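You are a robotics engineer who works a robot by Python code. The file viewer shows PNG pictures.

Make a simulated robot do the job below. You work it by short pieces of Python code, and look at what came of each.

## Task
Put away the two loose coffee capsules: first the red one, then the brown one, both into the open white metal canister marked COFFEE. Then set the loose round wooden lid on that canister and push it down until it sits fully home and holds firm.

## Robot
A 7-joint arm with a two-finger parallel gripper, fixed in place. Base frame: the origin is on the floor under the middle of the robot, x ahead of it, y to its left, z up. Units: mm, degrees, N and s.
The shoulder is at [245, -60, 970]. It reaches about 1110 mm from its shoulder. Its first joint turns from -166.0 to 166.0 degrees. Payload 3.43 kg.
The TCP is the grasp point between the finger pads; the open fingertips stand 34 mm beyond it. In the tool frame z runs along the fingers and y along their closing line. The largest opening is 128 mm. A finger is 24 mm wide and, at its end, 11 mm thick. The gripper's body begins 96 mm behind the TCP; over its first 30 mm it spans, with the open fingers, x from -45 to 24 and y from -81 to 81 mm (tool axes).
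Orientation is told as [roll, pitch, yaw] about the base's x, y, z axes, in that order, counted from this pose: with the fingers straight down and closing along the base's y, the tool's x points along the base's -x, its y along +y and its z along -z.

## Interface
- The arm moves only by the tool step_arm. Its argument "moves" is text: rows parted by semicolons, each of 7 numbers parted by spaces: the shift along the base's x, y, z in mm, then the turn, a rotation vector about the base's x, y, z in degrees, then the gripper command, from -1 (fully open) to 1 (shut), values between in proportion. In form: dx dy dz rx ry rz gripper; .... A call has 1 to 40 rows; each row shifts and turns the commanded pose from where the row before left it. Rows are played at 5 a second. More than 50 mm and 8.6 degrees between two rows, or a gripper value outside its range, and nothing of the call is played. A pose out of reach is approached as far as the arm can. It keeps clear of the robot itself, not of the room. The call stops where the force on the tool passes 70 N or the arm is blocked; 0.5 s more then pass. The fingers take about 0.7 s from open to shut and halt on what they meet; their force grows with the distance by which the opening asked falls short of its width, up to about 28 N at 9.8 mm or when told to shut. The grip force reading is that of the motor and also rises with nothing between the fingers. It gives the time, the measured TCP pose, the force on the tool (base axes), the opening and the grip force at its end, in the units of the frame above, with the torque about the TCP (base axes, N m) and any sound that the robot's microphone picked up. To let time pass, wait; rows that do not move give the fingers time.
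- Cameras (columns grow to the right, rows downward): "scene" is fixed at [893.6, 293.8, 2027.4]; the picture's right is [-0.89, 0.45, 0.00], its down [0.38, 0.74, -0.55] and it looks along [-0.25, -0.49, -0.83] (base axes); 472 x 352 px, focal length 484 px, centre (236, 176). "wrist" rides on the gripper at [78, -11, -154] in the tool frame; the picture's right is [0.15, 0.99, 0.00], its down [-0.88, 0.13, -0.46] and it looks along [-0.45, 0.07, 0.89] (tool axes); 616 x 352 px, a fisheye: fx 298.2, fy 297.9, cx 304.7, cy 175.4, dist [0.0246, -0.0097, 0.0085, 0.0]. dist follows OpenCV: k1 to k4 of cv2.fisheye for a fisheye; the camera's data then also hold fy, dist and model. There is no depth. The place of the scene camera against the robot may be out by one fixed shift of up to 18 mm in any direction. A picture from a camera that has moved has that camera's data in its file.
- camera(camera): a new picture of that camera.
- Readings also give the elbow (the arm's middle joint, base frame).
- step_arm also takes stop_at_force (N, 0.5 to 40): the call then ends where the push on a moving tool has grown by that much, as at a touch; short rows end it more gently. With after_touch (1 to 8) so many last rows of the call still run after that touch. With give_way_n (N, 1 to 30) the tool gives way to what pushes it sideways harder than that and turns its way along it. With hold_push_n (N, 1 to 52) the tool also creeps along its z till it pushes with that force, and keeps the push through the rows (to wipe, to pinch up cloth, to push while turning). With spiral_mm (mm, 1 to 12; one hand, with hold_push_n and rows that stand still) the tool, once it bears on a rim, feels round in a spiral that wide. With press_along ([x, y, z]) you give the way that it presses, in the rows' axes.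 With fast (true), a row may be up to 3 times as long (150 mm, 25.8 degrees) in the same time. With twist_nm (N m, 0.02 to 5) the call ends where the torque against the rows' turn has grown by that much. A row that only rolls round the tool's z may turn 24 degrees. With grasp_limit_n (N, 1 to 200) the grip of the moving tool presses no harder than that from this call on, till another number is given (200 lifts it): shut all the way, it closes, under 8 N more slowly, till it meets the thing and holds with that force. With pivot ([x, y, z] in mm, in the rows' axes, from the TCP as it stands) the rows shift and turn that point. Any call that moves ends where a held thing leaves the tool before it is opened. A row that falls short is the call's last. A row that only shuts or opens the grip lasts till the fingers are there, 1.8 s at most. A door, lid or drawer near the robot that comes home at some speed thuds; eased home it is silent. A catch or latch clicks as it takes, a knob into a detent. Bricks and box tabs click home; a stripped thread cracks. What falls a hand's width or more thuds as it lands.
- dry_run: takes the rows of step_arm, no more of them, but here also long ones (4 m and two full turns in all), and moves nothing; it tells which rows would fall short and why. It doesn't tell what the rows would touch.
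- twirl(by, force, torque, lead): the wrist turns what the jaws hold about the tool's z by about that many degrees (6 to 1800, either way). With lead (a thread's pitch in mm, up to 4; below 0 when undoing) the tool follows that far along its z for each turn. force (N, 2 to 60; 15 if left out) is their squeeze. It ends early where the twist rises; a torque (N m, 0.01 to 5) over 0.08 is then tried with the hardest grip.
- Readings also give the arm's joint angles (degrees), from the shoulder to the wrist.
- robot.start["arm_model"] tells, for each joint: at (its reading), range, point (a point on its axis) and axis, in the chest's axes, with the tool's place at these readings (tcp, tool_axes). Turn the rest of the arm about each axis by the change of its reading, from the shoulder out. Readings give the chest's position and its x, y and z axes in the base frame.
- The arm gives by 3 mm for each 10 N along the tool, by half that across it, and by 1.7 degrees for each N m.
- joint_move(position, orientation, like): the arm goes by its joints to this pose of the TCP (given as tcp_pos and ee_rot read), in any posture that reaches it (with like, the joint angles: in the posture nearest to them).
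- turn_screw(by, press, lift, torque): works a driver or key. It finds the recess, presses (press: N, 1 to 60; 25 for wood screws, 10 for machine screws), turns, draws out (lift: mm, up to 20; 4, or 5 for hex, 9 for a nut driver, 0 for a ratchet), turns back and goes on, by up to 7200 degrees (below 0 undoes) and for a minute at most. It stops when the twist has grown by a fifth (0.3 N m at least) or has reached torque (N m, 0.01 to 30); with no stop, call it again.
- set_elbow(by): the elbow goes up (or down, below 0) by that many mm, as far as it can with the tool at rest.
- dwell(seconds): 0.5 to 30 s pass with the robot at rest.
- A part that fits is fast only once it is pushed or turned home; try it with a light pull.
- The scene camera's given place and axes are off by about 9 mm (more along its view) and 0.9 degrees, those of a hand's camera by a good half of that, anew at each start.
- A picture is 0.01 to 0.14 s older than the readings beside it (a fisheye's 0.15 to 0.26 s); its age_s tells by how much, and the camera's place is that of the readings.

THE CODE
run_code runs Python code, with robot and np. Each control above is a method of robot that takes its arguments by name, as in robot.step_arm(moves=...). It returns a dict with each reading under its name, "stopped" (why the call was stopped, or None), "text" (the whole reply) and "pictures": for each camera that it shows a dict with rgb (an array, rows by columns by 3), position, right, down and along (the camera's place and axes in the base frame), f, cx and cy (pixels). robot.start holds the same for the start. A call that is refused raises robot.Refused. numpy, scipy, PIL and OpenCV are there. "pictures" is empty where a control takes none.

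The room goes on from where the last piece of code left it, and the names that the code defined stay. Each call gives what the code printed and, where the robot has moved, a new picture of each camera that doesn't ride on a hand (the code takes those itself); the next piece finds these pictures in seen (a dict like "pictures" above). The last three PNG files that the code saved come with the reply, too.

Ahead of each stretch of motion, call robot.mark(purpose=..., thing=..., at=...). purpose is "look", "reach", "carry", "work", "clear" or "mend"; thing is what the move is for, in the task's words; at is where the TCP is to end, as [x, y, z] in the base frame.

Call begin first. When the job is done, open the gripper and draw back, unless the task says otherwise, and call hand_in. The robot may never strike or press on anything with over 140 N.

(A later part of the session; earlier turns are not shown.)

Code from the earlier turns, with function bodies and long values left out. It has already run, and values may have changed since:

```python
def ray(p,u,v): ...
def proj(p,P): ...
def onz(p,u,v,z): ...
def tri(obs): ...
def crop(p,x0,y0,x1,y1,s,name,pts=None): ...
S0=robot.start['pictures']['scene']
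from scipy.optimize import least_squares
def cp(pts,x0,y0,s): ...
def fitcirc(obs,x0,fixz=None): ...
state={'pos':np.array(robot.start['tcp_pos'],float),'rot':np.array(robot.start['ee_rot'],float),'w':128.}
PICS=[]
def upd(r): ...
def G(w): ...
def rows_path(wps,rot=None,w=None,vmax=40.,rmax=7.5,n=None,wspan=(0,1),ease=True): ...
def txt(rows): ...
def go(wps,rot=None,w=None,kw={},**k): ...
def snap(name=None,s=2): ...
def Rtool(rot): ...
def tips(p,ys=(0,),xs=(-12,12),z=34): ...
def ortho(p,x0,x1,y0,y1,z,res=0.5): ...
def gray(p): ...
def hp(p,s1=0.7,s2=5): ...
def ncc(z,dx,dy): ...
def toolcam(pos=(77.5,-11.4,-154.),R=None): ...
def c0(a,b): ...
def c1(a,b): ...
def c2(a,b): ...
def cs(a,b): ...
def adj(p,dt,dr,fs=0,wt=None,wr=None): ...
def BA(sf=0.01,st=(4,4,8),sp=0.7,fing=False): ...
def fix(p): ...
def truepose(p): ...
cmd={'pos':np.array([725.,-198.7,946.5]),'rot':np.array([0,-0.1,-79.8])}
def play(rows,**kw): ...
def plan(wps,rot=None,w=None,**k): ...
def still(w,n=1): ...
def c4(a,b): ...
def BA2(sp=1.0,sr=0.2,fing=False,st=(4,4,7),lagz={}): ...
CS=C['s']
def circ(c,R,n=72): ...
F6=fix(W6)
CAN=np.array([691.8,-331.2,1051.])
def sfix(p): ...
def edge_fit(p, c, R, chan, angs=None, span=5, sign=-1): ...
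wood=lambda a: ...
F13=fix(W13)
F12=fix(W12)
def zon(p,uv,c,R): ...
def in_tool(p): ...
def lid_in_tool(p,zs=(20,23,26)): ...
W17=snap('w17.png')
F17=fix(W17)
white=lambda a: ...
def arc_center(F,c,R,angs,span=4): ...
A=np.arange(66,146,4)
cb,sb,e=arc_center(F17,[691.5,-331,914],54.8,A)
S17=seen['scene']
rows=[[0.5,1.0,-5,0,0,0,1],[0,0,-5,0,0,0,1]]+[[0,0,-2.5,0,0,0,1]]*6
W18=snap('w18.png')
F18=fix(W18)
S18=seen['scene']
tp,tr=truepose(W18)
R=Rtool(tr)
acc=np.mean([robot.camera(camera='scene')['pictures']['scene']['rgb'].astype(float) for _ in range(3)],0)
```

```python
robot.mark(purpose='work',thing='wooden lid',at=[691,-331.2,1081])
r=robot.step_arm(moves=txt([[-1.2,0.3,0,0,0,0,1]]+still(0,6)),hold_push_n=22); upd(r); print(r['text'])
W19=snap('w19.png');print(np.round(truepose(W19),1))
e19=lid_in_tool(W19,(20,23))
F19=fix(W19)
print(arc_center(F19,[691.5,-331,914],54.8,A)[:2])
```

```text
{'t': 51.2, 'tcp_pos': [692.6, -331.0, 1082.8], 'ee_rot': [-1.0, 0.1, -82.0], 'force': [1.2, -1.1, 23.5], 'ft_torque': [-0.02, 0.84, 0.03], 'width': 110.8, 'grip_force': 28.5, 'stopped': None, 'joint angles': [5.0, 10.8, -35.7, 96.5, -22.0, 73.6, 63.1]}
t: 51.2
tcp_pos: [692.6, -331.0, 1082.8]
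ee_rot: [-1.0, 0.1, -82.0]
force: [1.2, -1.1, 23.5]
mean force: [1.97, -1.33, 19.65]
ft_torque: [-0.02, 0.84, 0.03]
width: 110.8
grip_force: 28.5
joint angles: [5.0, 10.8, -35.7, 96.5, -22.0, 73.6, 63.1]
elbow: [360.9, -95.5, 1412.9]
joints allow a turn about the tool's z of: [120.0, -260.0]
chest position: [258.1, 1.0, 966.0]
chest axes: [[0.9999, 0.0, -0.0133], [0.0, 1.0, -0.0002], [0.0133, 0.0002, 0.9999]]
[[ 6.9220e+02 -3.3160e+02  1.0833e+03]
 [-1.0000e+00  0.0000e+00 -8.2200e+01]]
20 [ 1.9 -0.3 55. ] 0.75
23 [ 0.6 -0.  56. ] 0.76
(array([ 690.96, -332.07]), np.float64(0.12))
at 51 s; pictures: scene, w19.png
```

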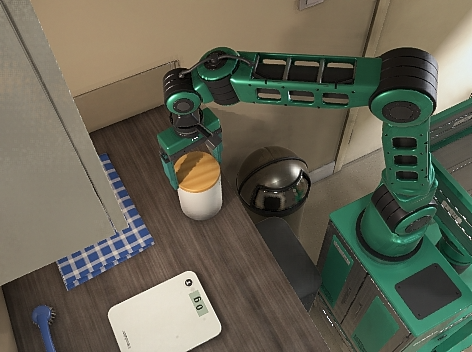

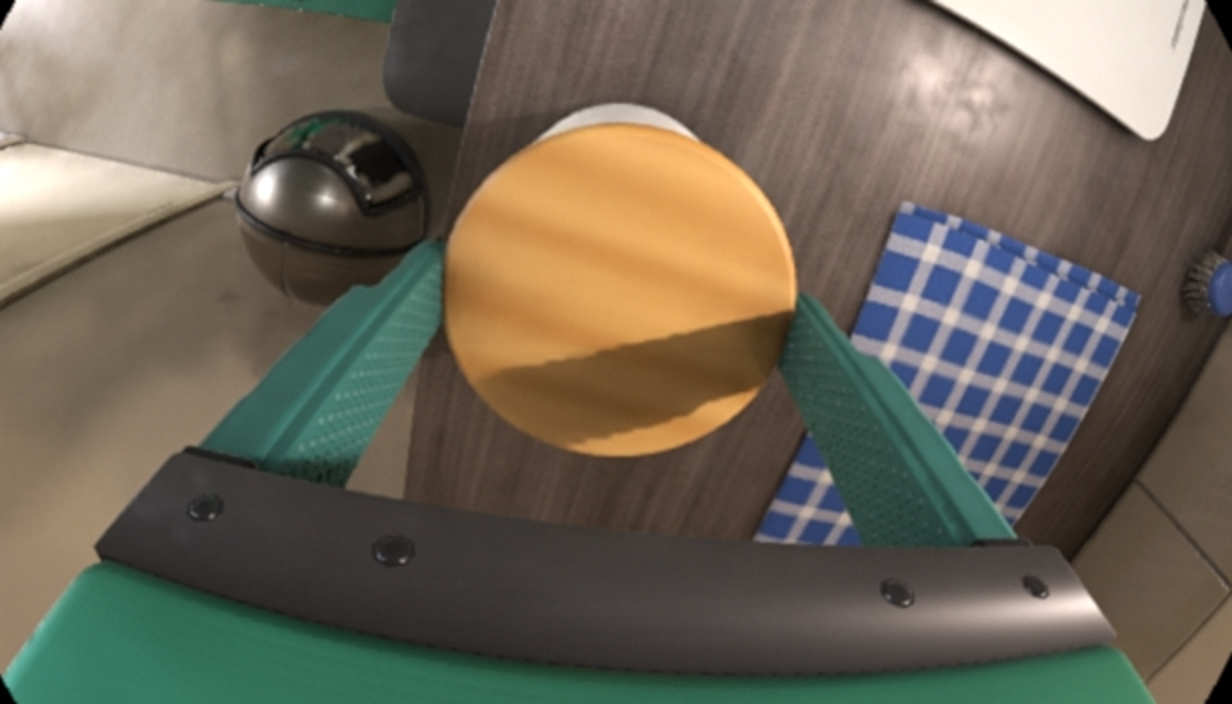

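```python
robot.mark(purpose='clear',thing='wooden lid',at=[691.5,-331.2,1108])
rows=[[0,0,6,0,0,0,1],[0,0,0,0,0,0,-1],[0,0,12,0,0,0,-1],[0,0,13,0,0,0,-1]]
r=robot.step_arm(moves=txt(rows)); upd(r); print(r['text'])
W20=snap('w20.png');print(np.round(truepose(W20),1))
F20=fix(W20)
e20=edge_fit(F20,[691.5,-331,1060.5],55.7,wood,angs=[a for a in range(0,360,5) if not 60<a<150])
for z in (1058,1061,1064): print(fitcirc([(F20,e20)],[691,-331,z,55],fixz=z)[0][[0,1,3]],z)
print(arc_center(F20,[691.5,-331,914],54.8,A)[:2])
```

```text
{'t': 52.8, 'tcp_pos': [691.7, -330.2, 1103.8], 'ee_rot': [0.2, -0.2, -82.1], 'force': [-0.8, 0.5, -0.3], 'ft_torque': [-0.01, 0.0, -0.02], 'width': 127.7, 'grip_force': 0.0, 'stopped': None, 'joint angles': [6.7, 9.5, -34.1, 94.6, -23.9, 75.5, 65.0]}
t: 52.8
tcp_pos: [691.7, -330.2, 1103.8]
ee_rot: [0.2, -0.2, -82.1]
force: [-0.8, 0.5, -0.3]
ft_torque: [-0.01, 0.0, -0.02]
width: 127.7
grip_force: 0.0
joint angles: [6.7, 9.5, -34.1, 94.6, -23.9, 75.5, 65.0]
elbow: [351.5, -93.3, 1417.9]
joints allow a turn about the tool's z of: [170.0, -270.0]
chest position: [258.5, 0.8, 965.8]
chest axes: [[0.9999, 0.0, -0.0137], [0.0, 1.0, 0.0], [0.0137, 0.0, 0.9999]]
[[ 6.9160e+02 -3.3100e+02  1.1037e+03]
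 [ 1.0000e-01 -2.0000e-01 -8.2200e+01]]
[ 687.9 -334.4   57.1] 1058
[ 687.7 -333.2   56.2] 1061
[ 687.4 -332.1   55.3] 1064
(array([ 687.  , -332.85]), np.float64(0.2))
at 53 s; pictures: scene, w20.png
```

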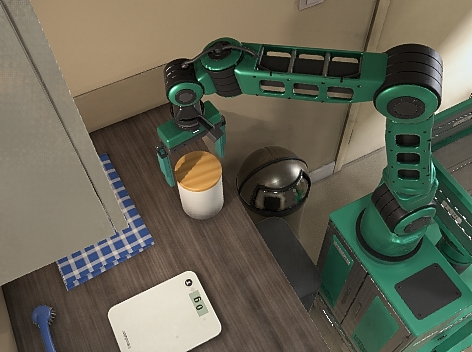

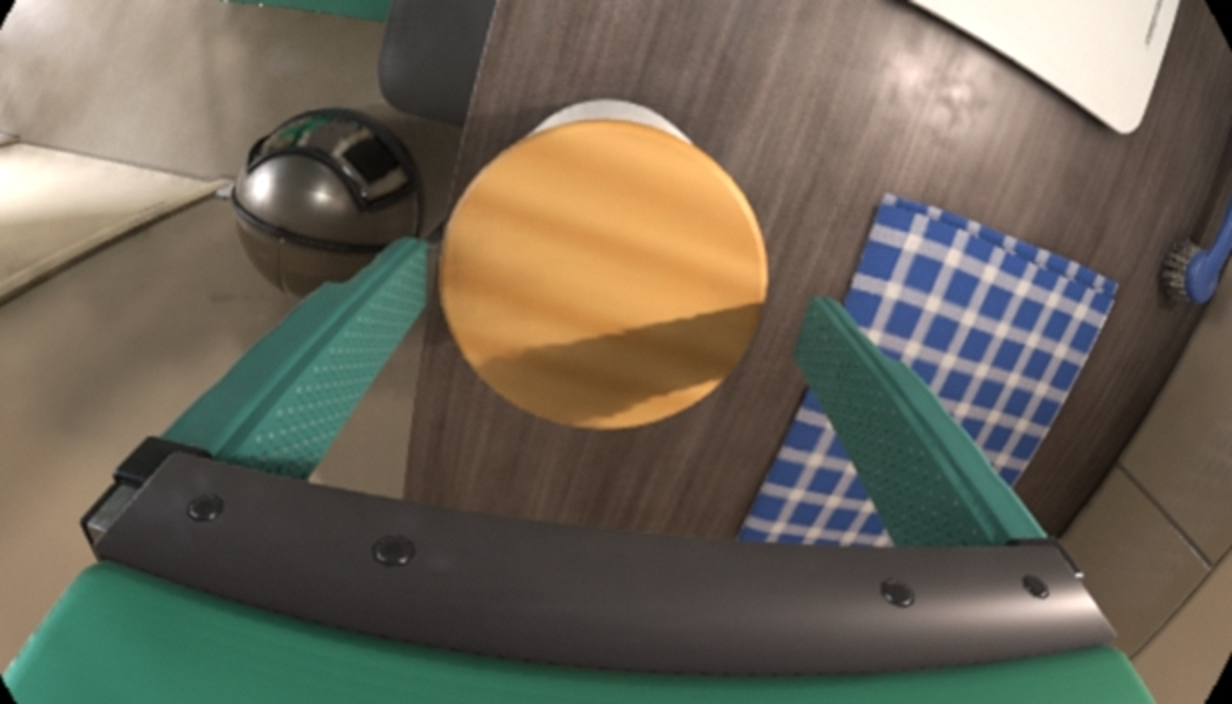

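```python
cmd['pos']=np.array([691.6,-331.,1103.8]);cmd['rot']=np.array([0,0,-82.])
robot.mark(purpose='work',thing='wooden lid',at=[687.6,-332.6,1093])
r=play([[-2,-0.8,0,0,0,0,G(90)],[-2,-0.8,0,0,0,0,G(56)],[0,0,-1,0,0,0,G(56)]]+[[0,0,-2,0,0,0,G(56)]]*8,stop_at_force=4)
W21=snap('w21.png');print(np.round(truepose(W21),1))
```

```text
{'t': 55.1, 'tcp_pos': [687.4, -333.0, 1094.9], 'ee_rot': [0.0, 0.0, -82.2], 'force': [-0.7, -0.5, 1.2], 'ft_torque': [-0.01, 0.04, 0.0], 'width': 56.1, 'grip_force': 0.0, 'stopped': "stopped in row 9: the force on the tool changed by as much as was asked; the commanded pose now lies on the row's line, as far along as the tool got", 'joint angles': [6.3, 9.6, -35.0, 96.0, -22.9, 74.3, 63.5]}
t: 55.1
tcp_pos: [687.4, -333.0, 1094.9]
ee_rot: [0.0, 0.0, -82.2]
force: [-0.7, -0.5, 1.2]
ft_torque: [-0.01, 0.04, 0.0]
width: 56.1
grip_force: 0.0
joint angles: [6.3, 9.6, -35.0, 96.0, -22.9, 74.3, 63.5]
elbow: [351.5, -93.3, 1417.9]
joints allow a turn about the tool's z of: [120.0, -270.0]
chest position: [258.4, 0.8, 965.9]
chest axes: [[0.9999, 0.0, -0.0136], [0.0, 1.0, 0.0], [0.0136, 0.0, 0.9999]]
stopped in row 9: the force on the tool changed by as much as was asked; the commanded pose now lies on the row's line, as far along as the tool got
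[[ 6.8630e+02 -3.3430e+02  1.0951e+03]
 [-1.0000e-01  0.0000e+00 -8.2300e+01]]
at 55 s; pictures: scene, w21.png
```

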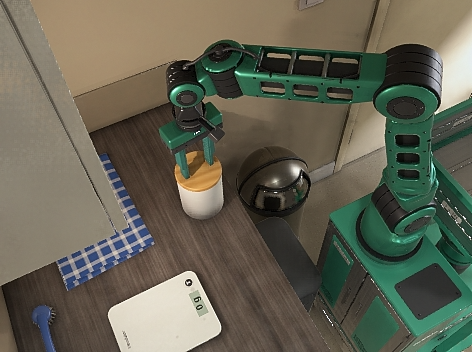

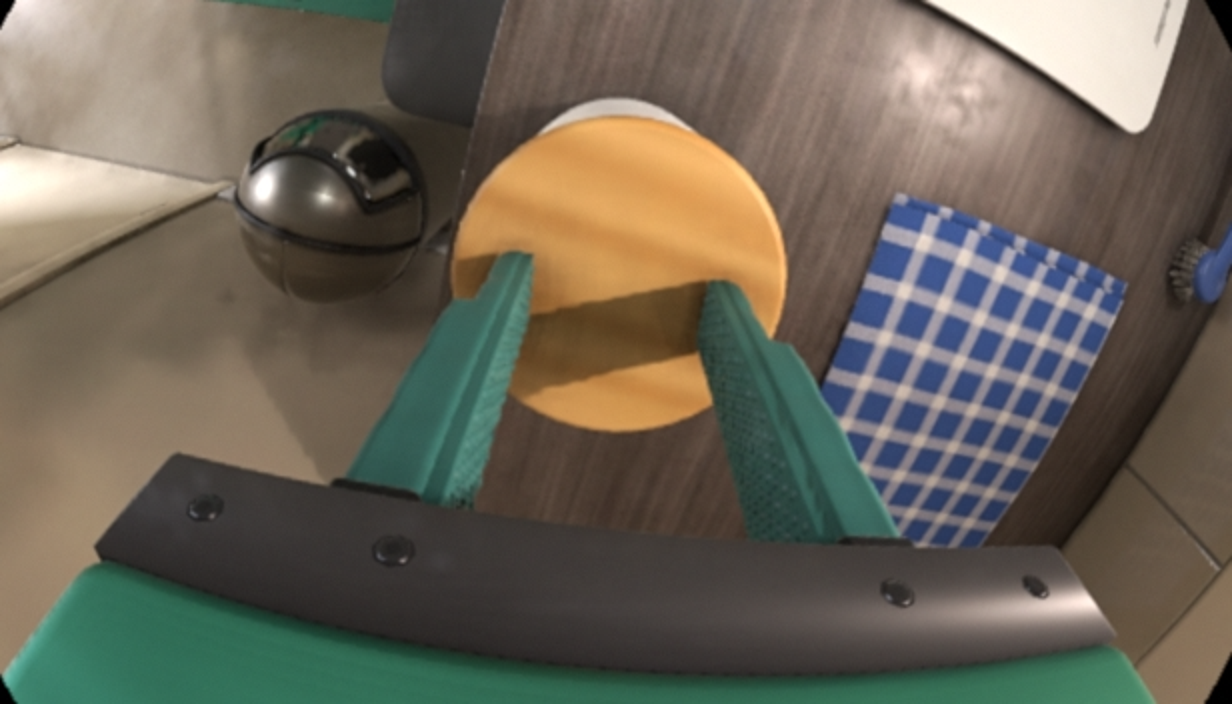

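```python
robot.mark(purpose='work',thing='wooden lid',at=[687.4,-333,1091])
r=robot.step_arm(moves=txt(still(56,10)),hold_push_n=48); upd(r); print(r['text'])
W22=snap('w22.png');print(np.round(truepose(W22),1))
for W in (W21,W22):
    q=in_tool(W)
    e=edge_fit(q,[2,0,35],55.7,wood,angs=list(range(-80,-45,4))+list(range(45,80,4))+list(range(-44,45,8))+list(range(150,210,5)))
    print(fitcirc([(q,e)],[0,0,35,55],fixz=35)[0][[0,1,3]], arc_center(fix(W),[688,-332,914],54.8,A)[:2])
```

```text
{'t': 57.3, 'tcp_pos': [687.5, -333.0, 1094.8], 'ee_rot': [0.1, -0.1, -82.2], 'force': [0.1, 1.0, 46.8], 'ft_torque': [0.16, 0.36, 0.01], 'width': 56.1, 'grip_force': 0.1, 'stopped': None, 'joint angles': [6.4, 9.7, -34.8, 96.0, -22.6, 74.2, 63.2]}
t: 57.3
tcp_pos: [687.5, -333.0, 1094.8]
ee_rot: [0.1, -0.1, -82.2]
force: [0.1, 1.0, 46.8]
mean force: [0.26, 1.29, 39.68]
ft_torque: [0.16, 0.36, 0.01]
width: 56.1
grip_force: 0.1
joint angles: [6.4, 9.7, -34.8, 96.0, -22.6, 74.2, 63.2]
elbow: [353.6, -95.9, 1416.0]
joints allow a turn about the tool's z of: [120.0, -260.0]
chest position: [257.1, 0.9, 966.4]
chest axes: [[0.9999, 0.0, -0.0125], [0.0, 1.0, -0.0006], [0.0125, 0.0006, 0.9999]]
heard: snap
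[[ 6.8700e+02 -3.3500e+02  1.0944e+03]
 [ 0.0000e+00 -1.0000e-01 -8.2300e+01]]
[ 2.9 -0.  55.5] (array([ 686.35, -332.58]), np.float64(0.18))
[ 2.9 -0.3 55.5] (array([ 686.87, -333.14]), np.float64(0.17))
at 57 s; pictures: scene, w22.png
```

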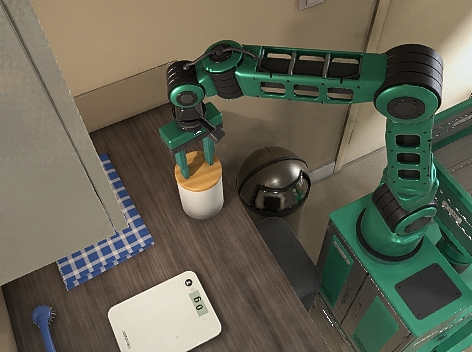

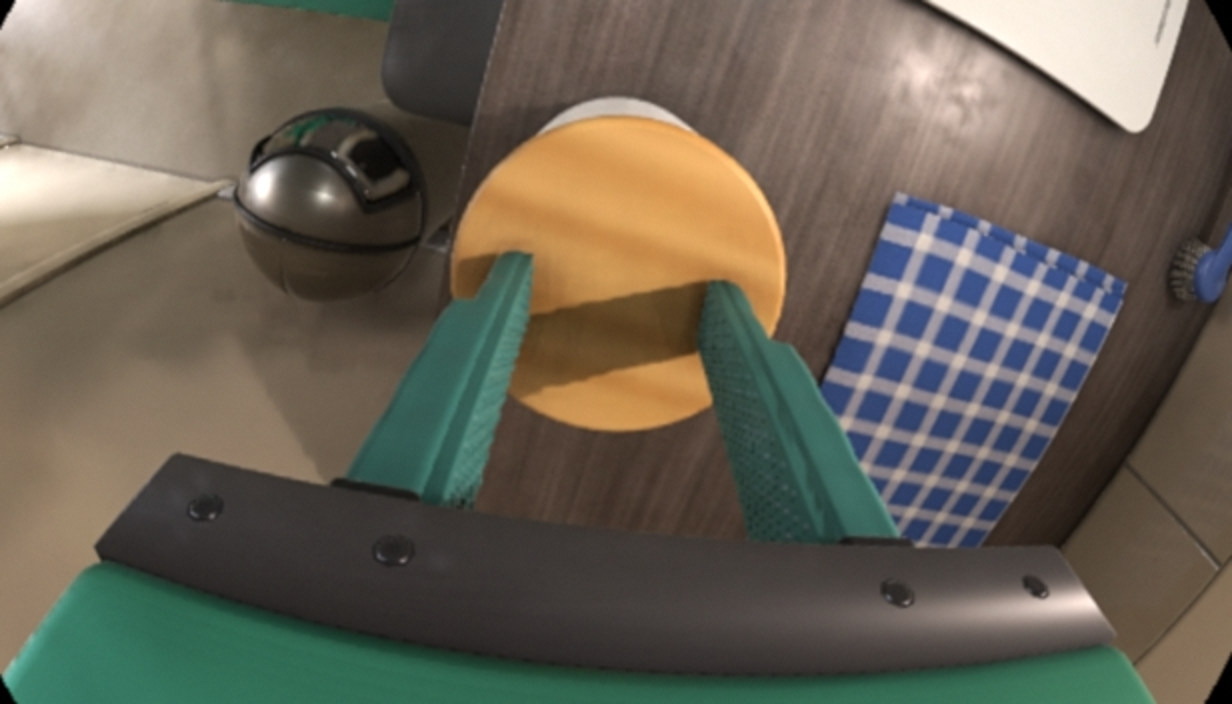

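```python
cmd['pos']=np.array([687.5,-333.,1094.8-14]);cmd['rot']=np.array([0,0,-82.]);state['w']=56
robot.mark(purpose='clear',thing='wooden lid',at=[665,-205,1175])
rows=plan([[687.5,-333,1110],[682,-300,1155],[665,-205,1175]],[0,0,-82],128,vmax=36,wspan=(0.25,0.8))
r=play(rows+still(128,1)); print(r['text'])
W23=snap('w23.png');F23=fix(W23)
crop(W23,225,130,405,280,6,'a.png')
S=robot.camera(camera='scene')['pictures']['scene']
crop(S,160,135,245,230,10,'b.png')
```

```text
{'t': 60.0, 'tcp_pos': [667.2, -207.1, 1167.1], 'ee_rot': [0.3, 0.1, -82.1], 'force': [-0.5, -0.6, 0.0], 'ft_torque': [-0.01, 0.0, 0.03], 'width': 128.0, 'grip_force': 0.0, 'stopped': None, 'joint angles': [-10.5, -2.8, -28.0, 98.1, 6.6, 83.4, 57.9]}
t: 60.0
tcp_pos: [667.2, -207.1, 1167.1]
ee_rot: [0.3, 0.1, -82.1]
force: [-0.5, -0.6, 0.0]
ft_torque: [-0.01, 0.0, 0.03]
width: 128.0
grip_force: 0.0
joint angles: [-10.5, -2.8, -28.0, 98.1, 6.6, 83.4, 57.9]
elbow: [264.2, -77.1, 1430.2]
joints allow a turn about the tool's z of: [110.0, -230.0]
chest position: [258.6, 0.3, 966.6]
chest axes: [[0.9999, 0.0, -0.0138], [0.0, 1.0, 0.0], [0.0138, 0.0, 0.9999]]
at 60 s; pictures: scene, w23.png, a.png, b.png
```

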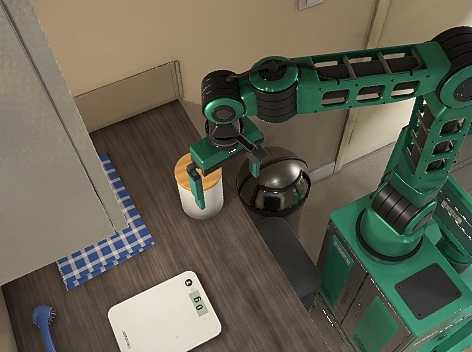

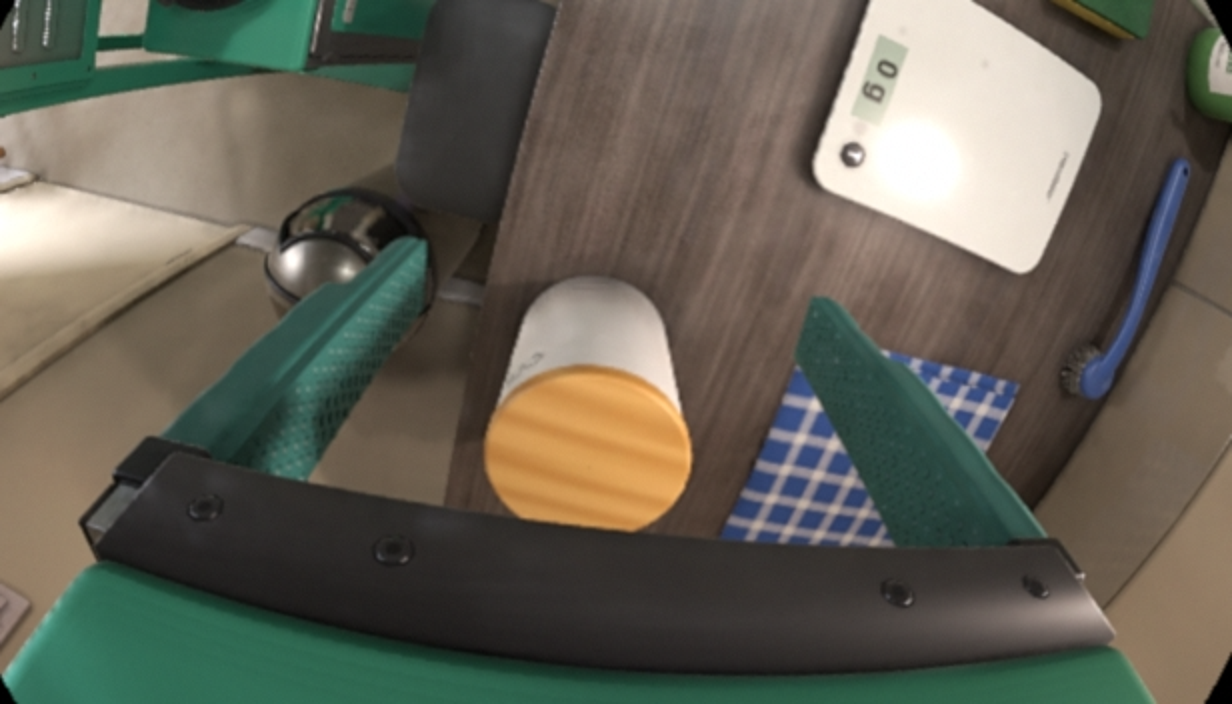

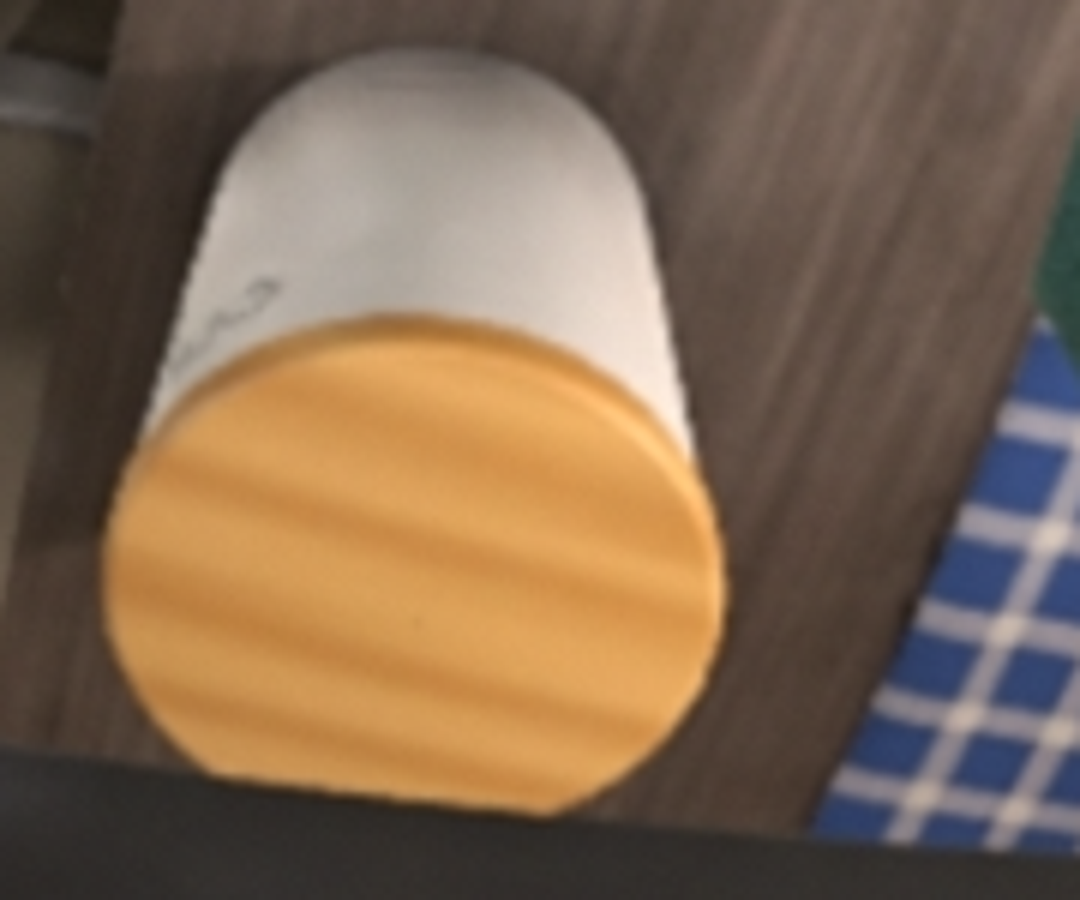

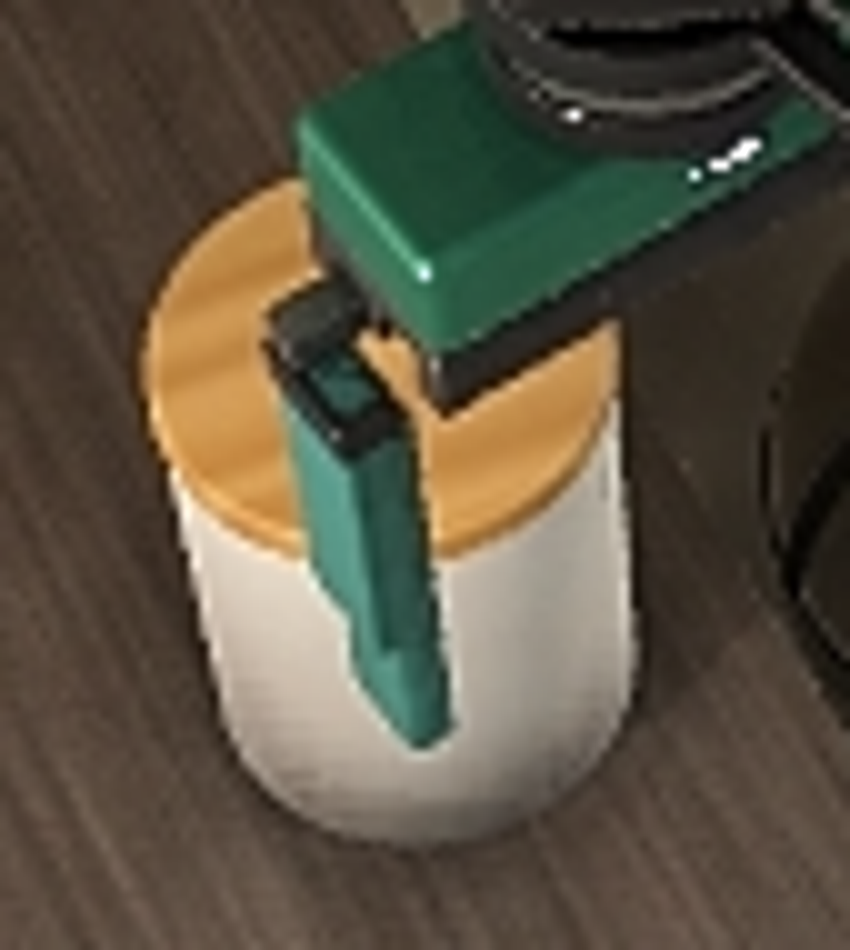

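Request:
hand_in()

```text
Handed in.
```

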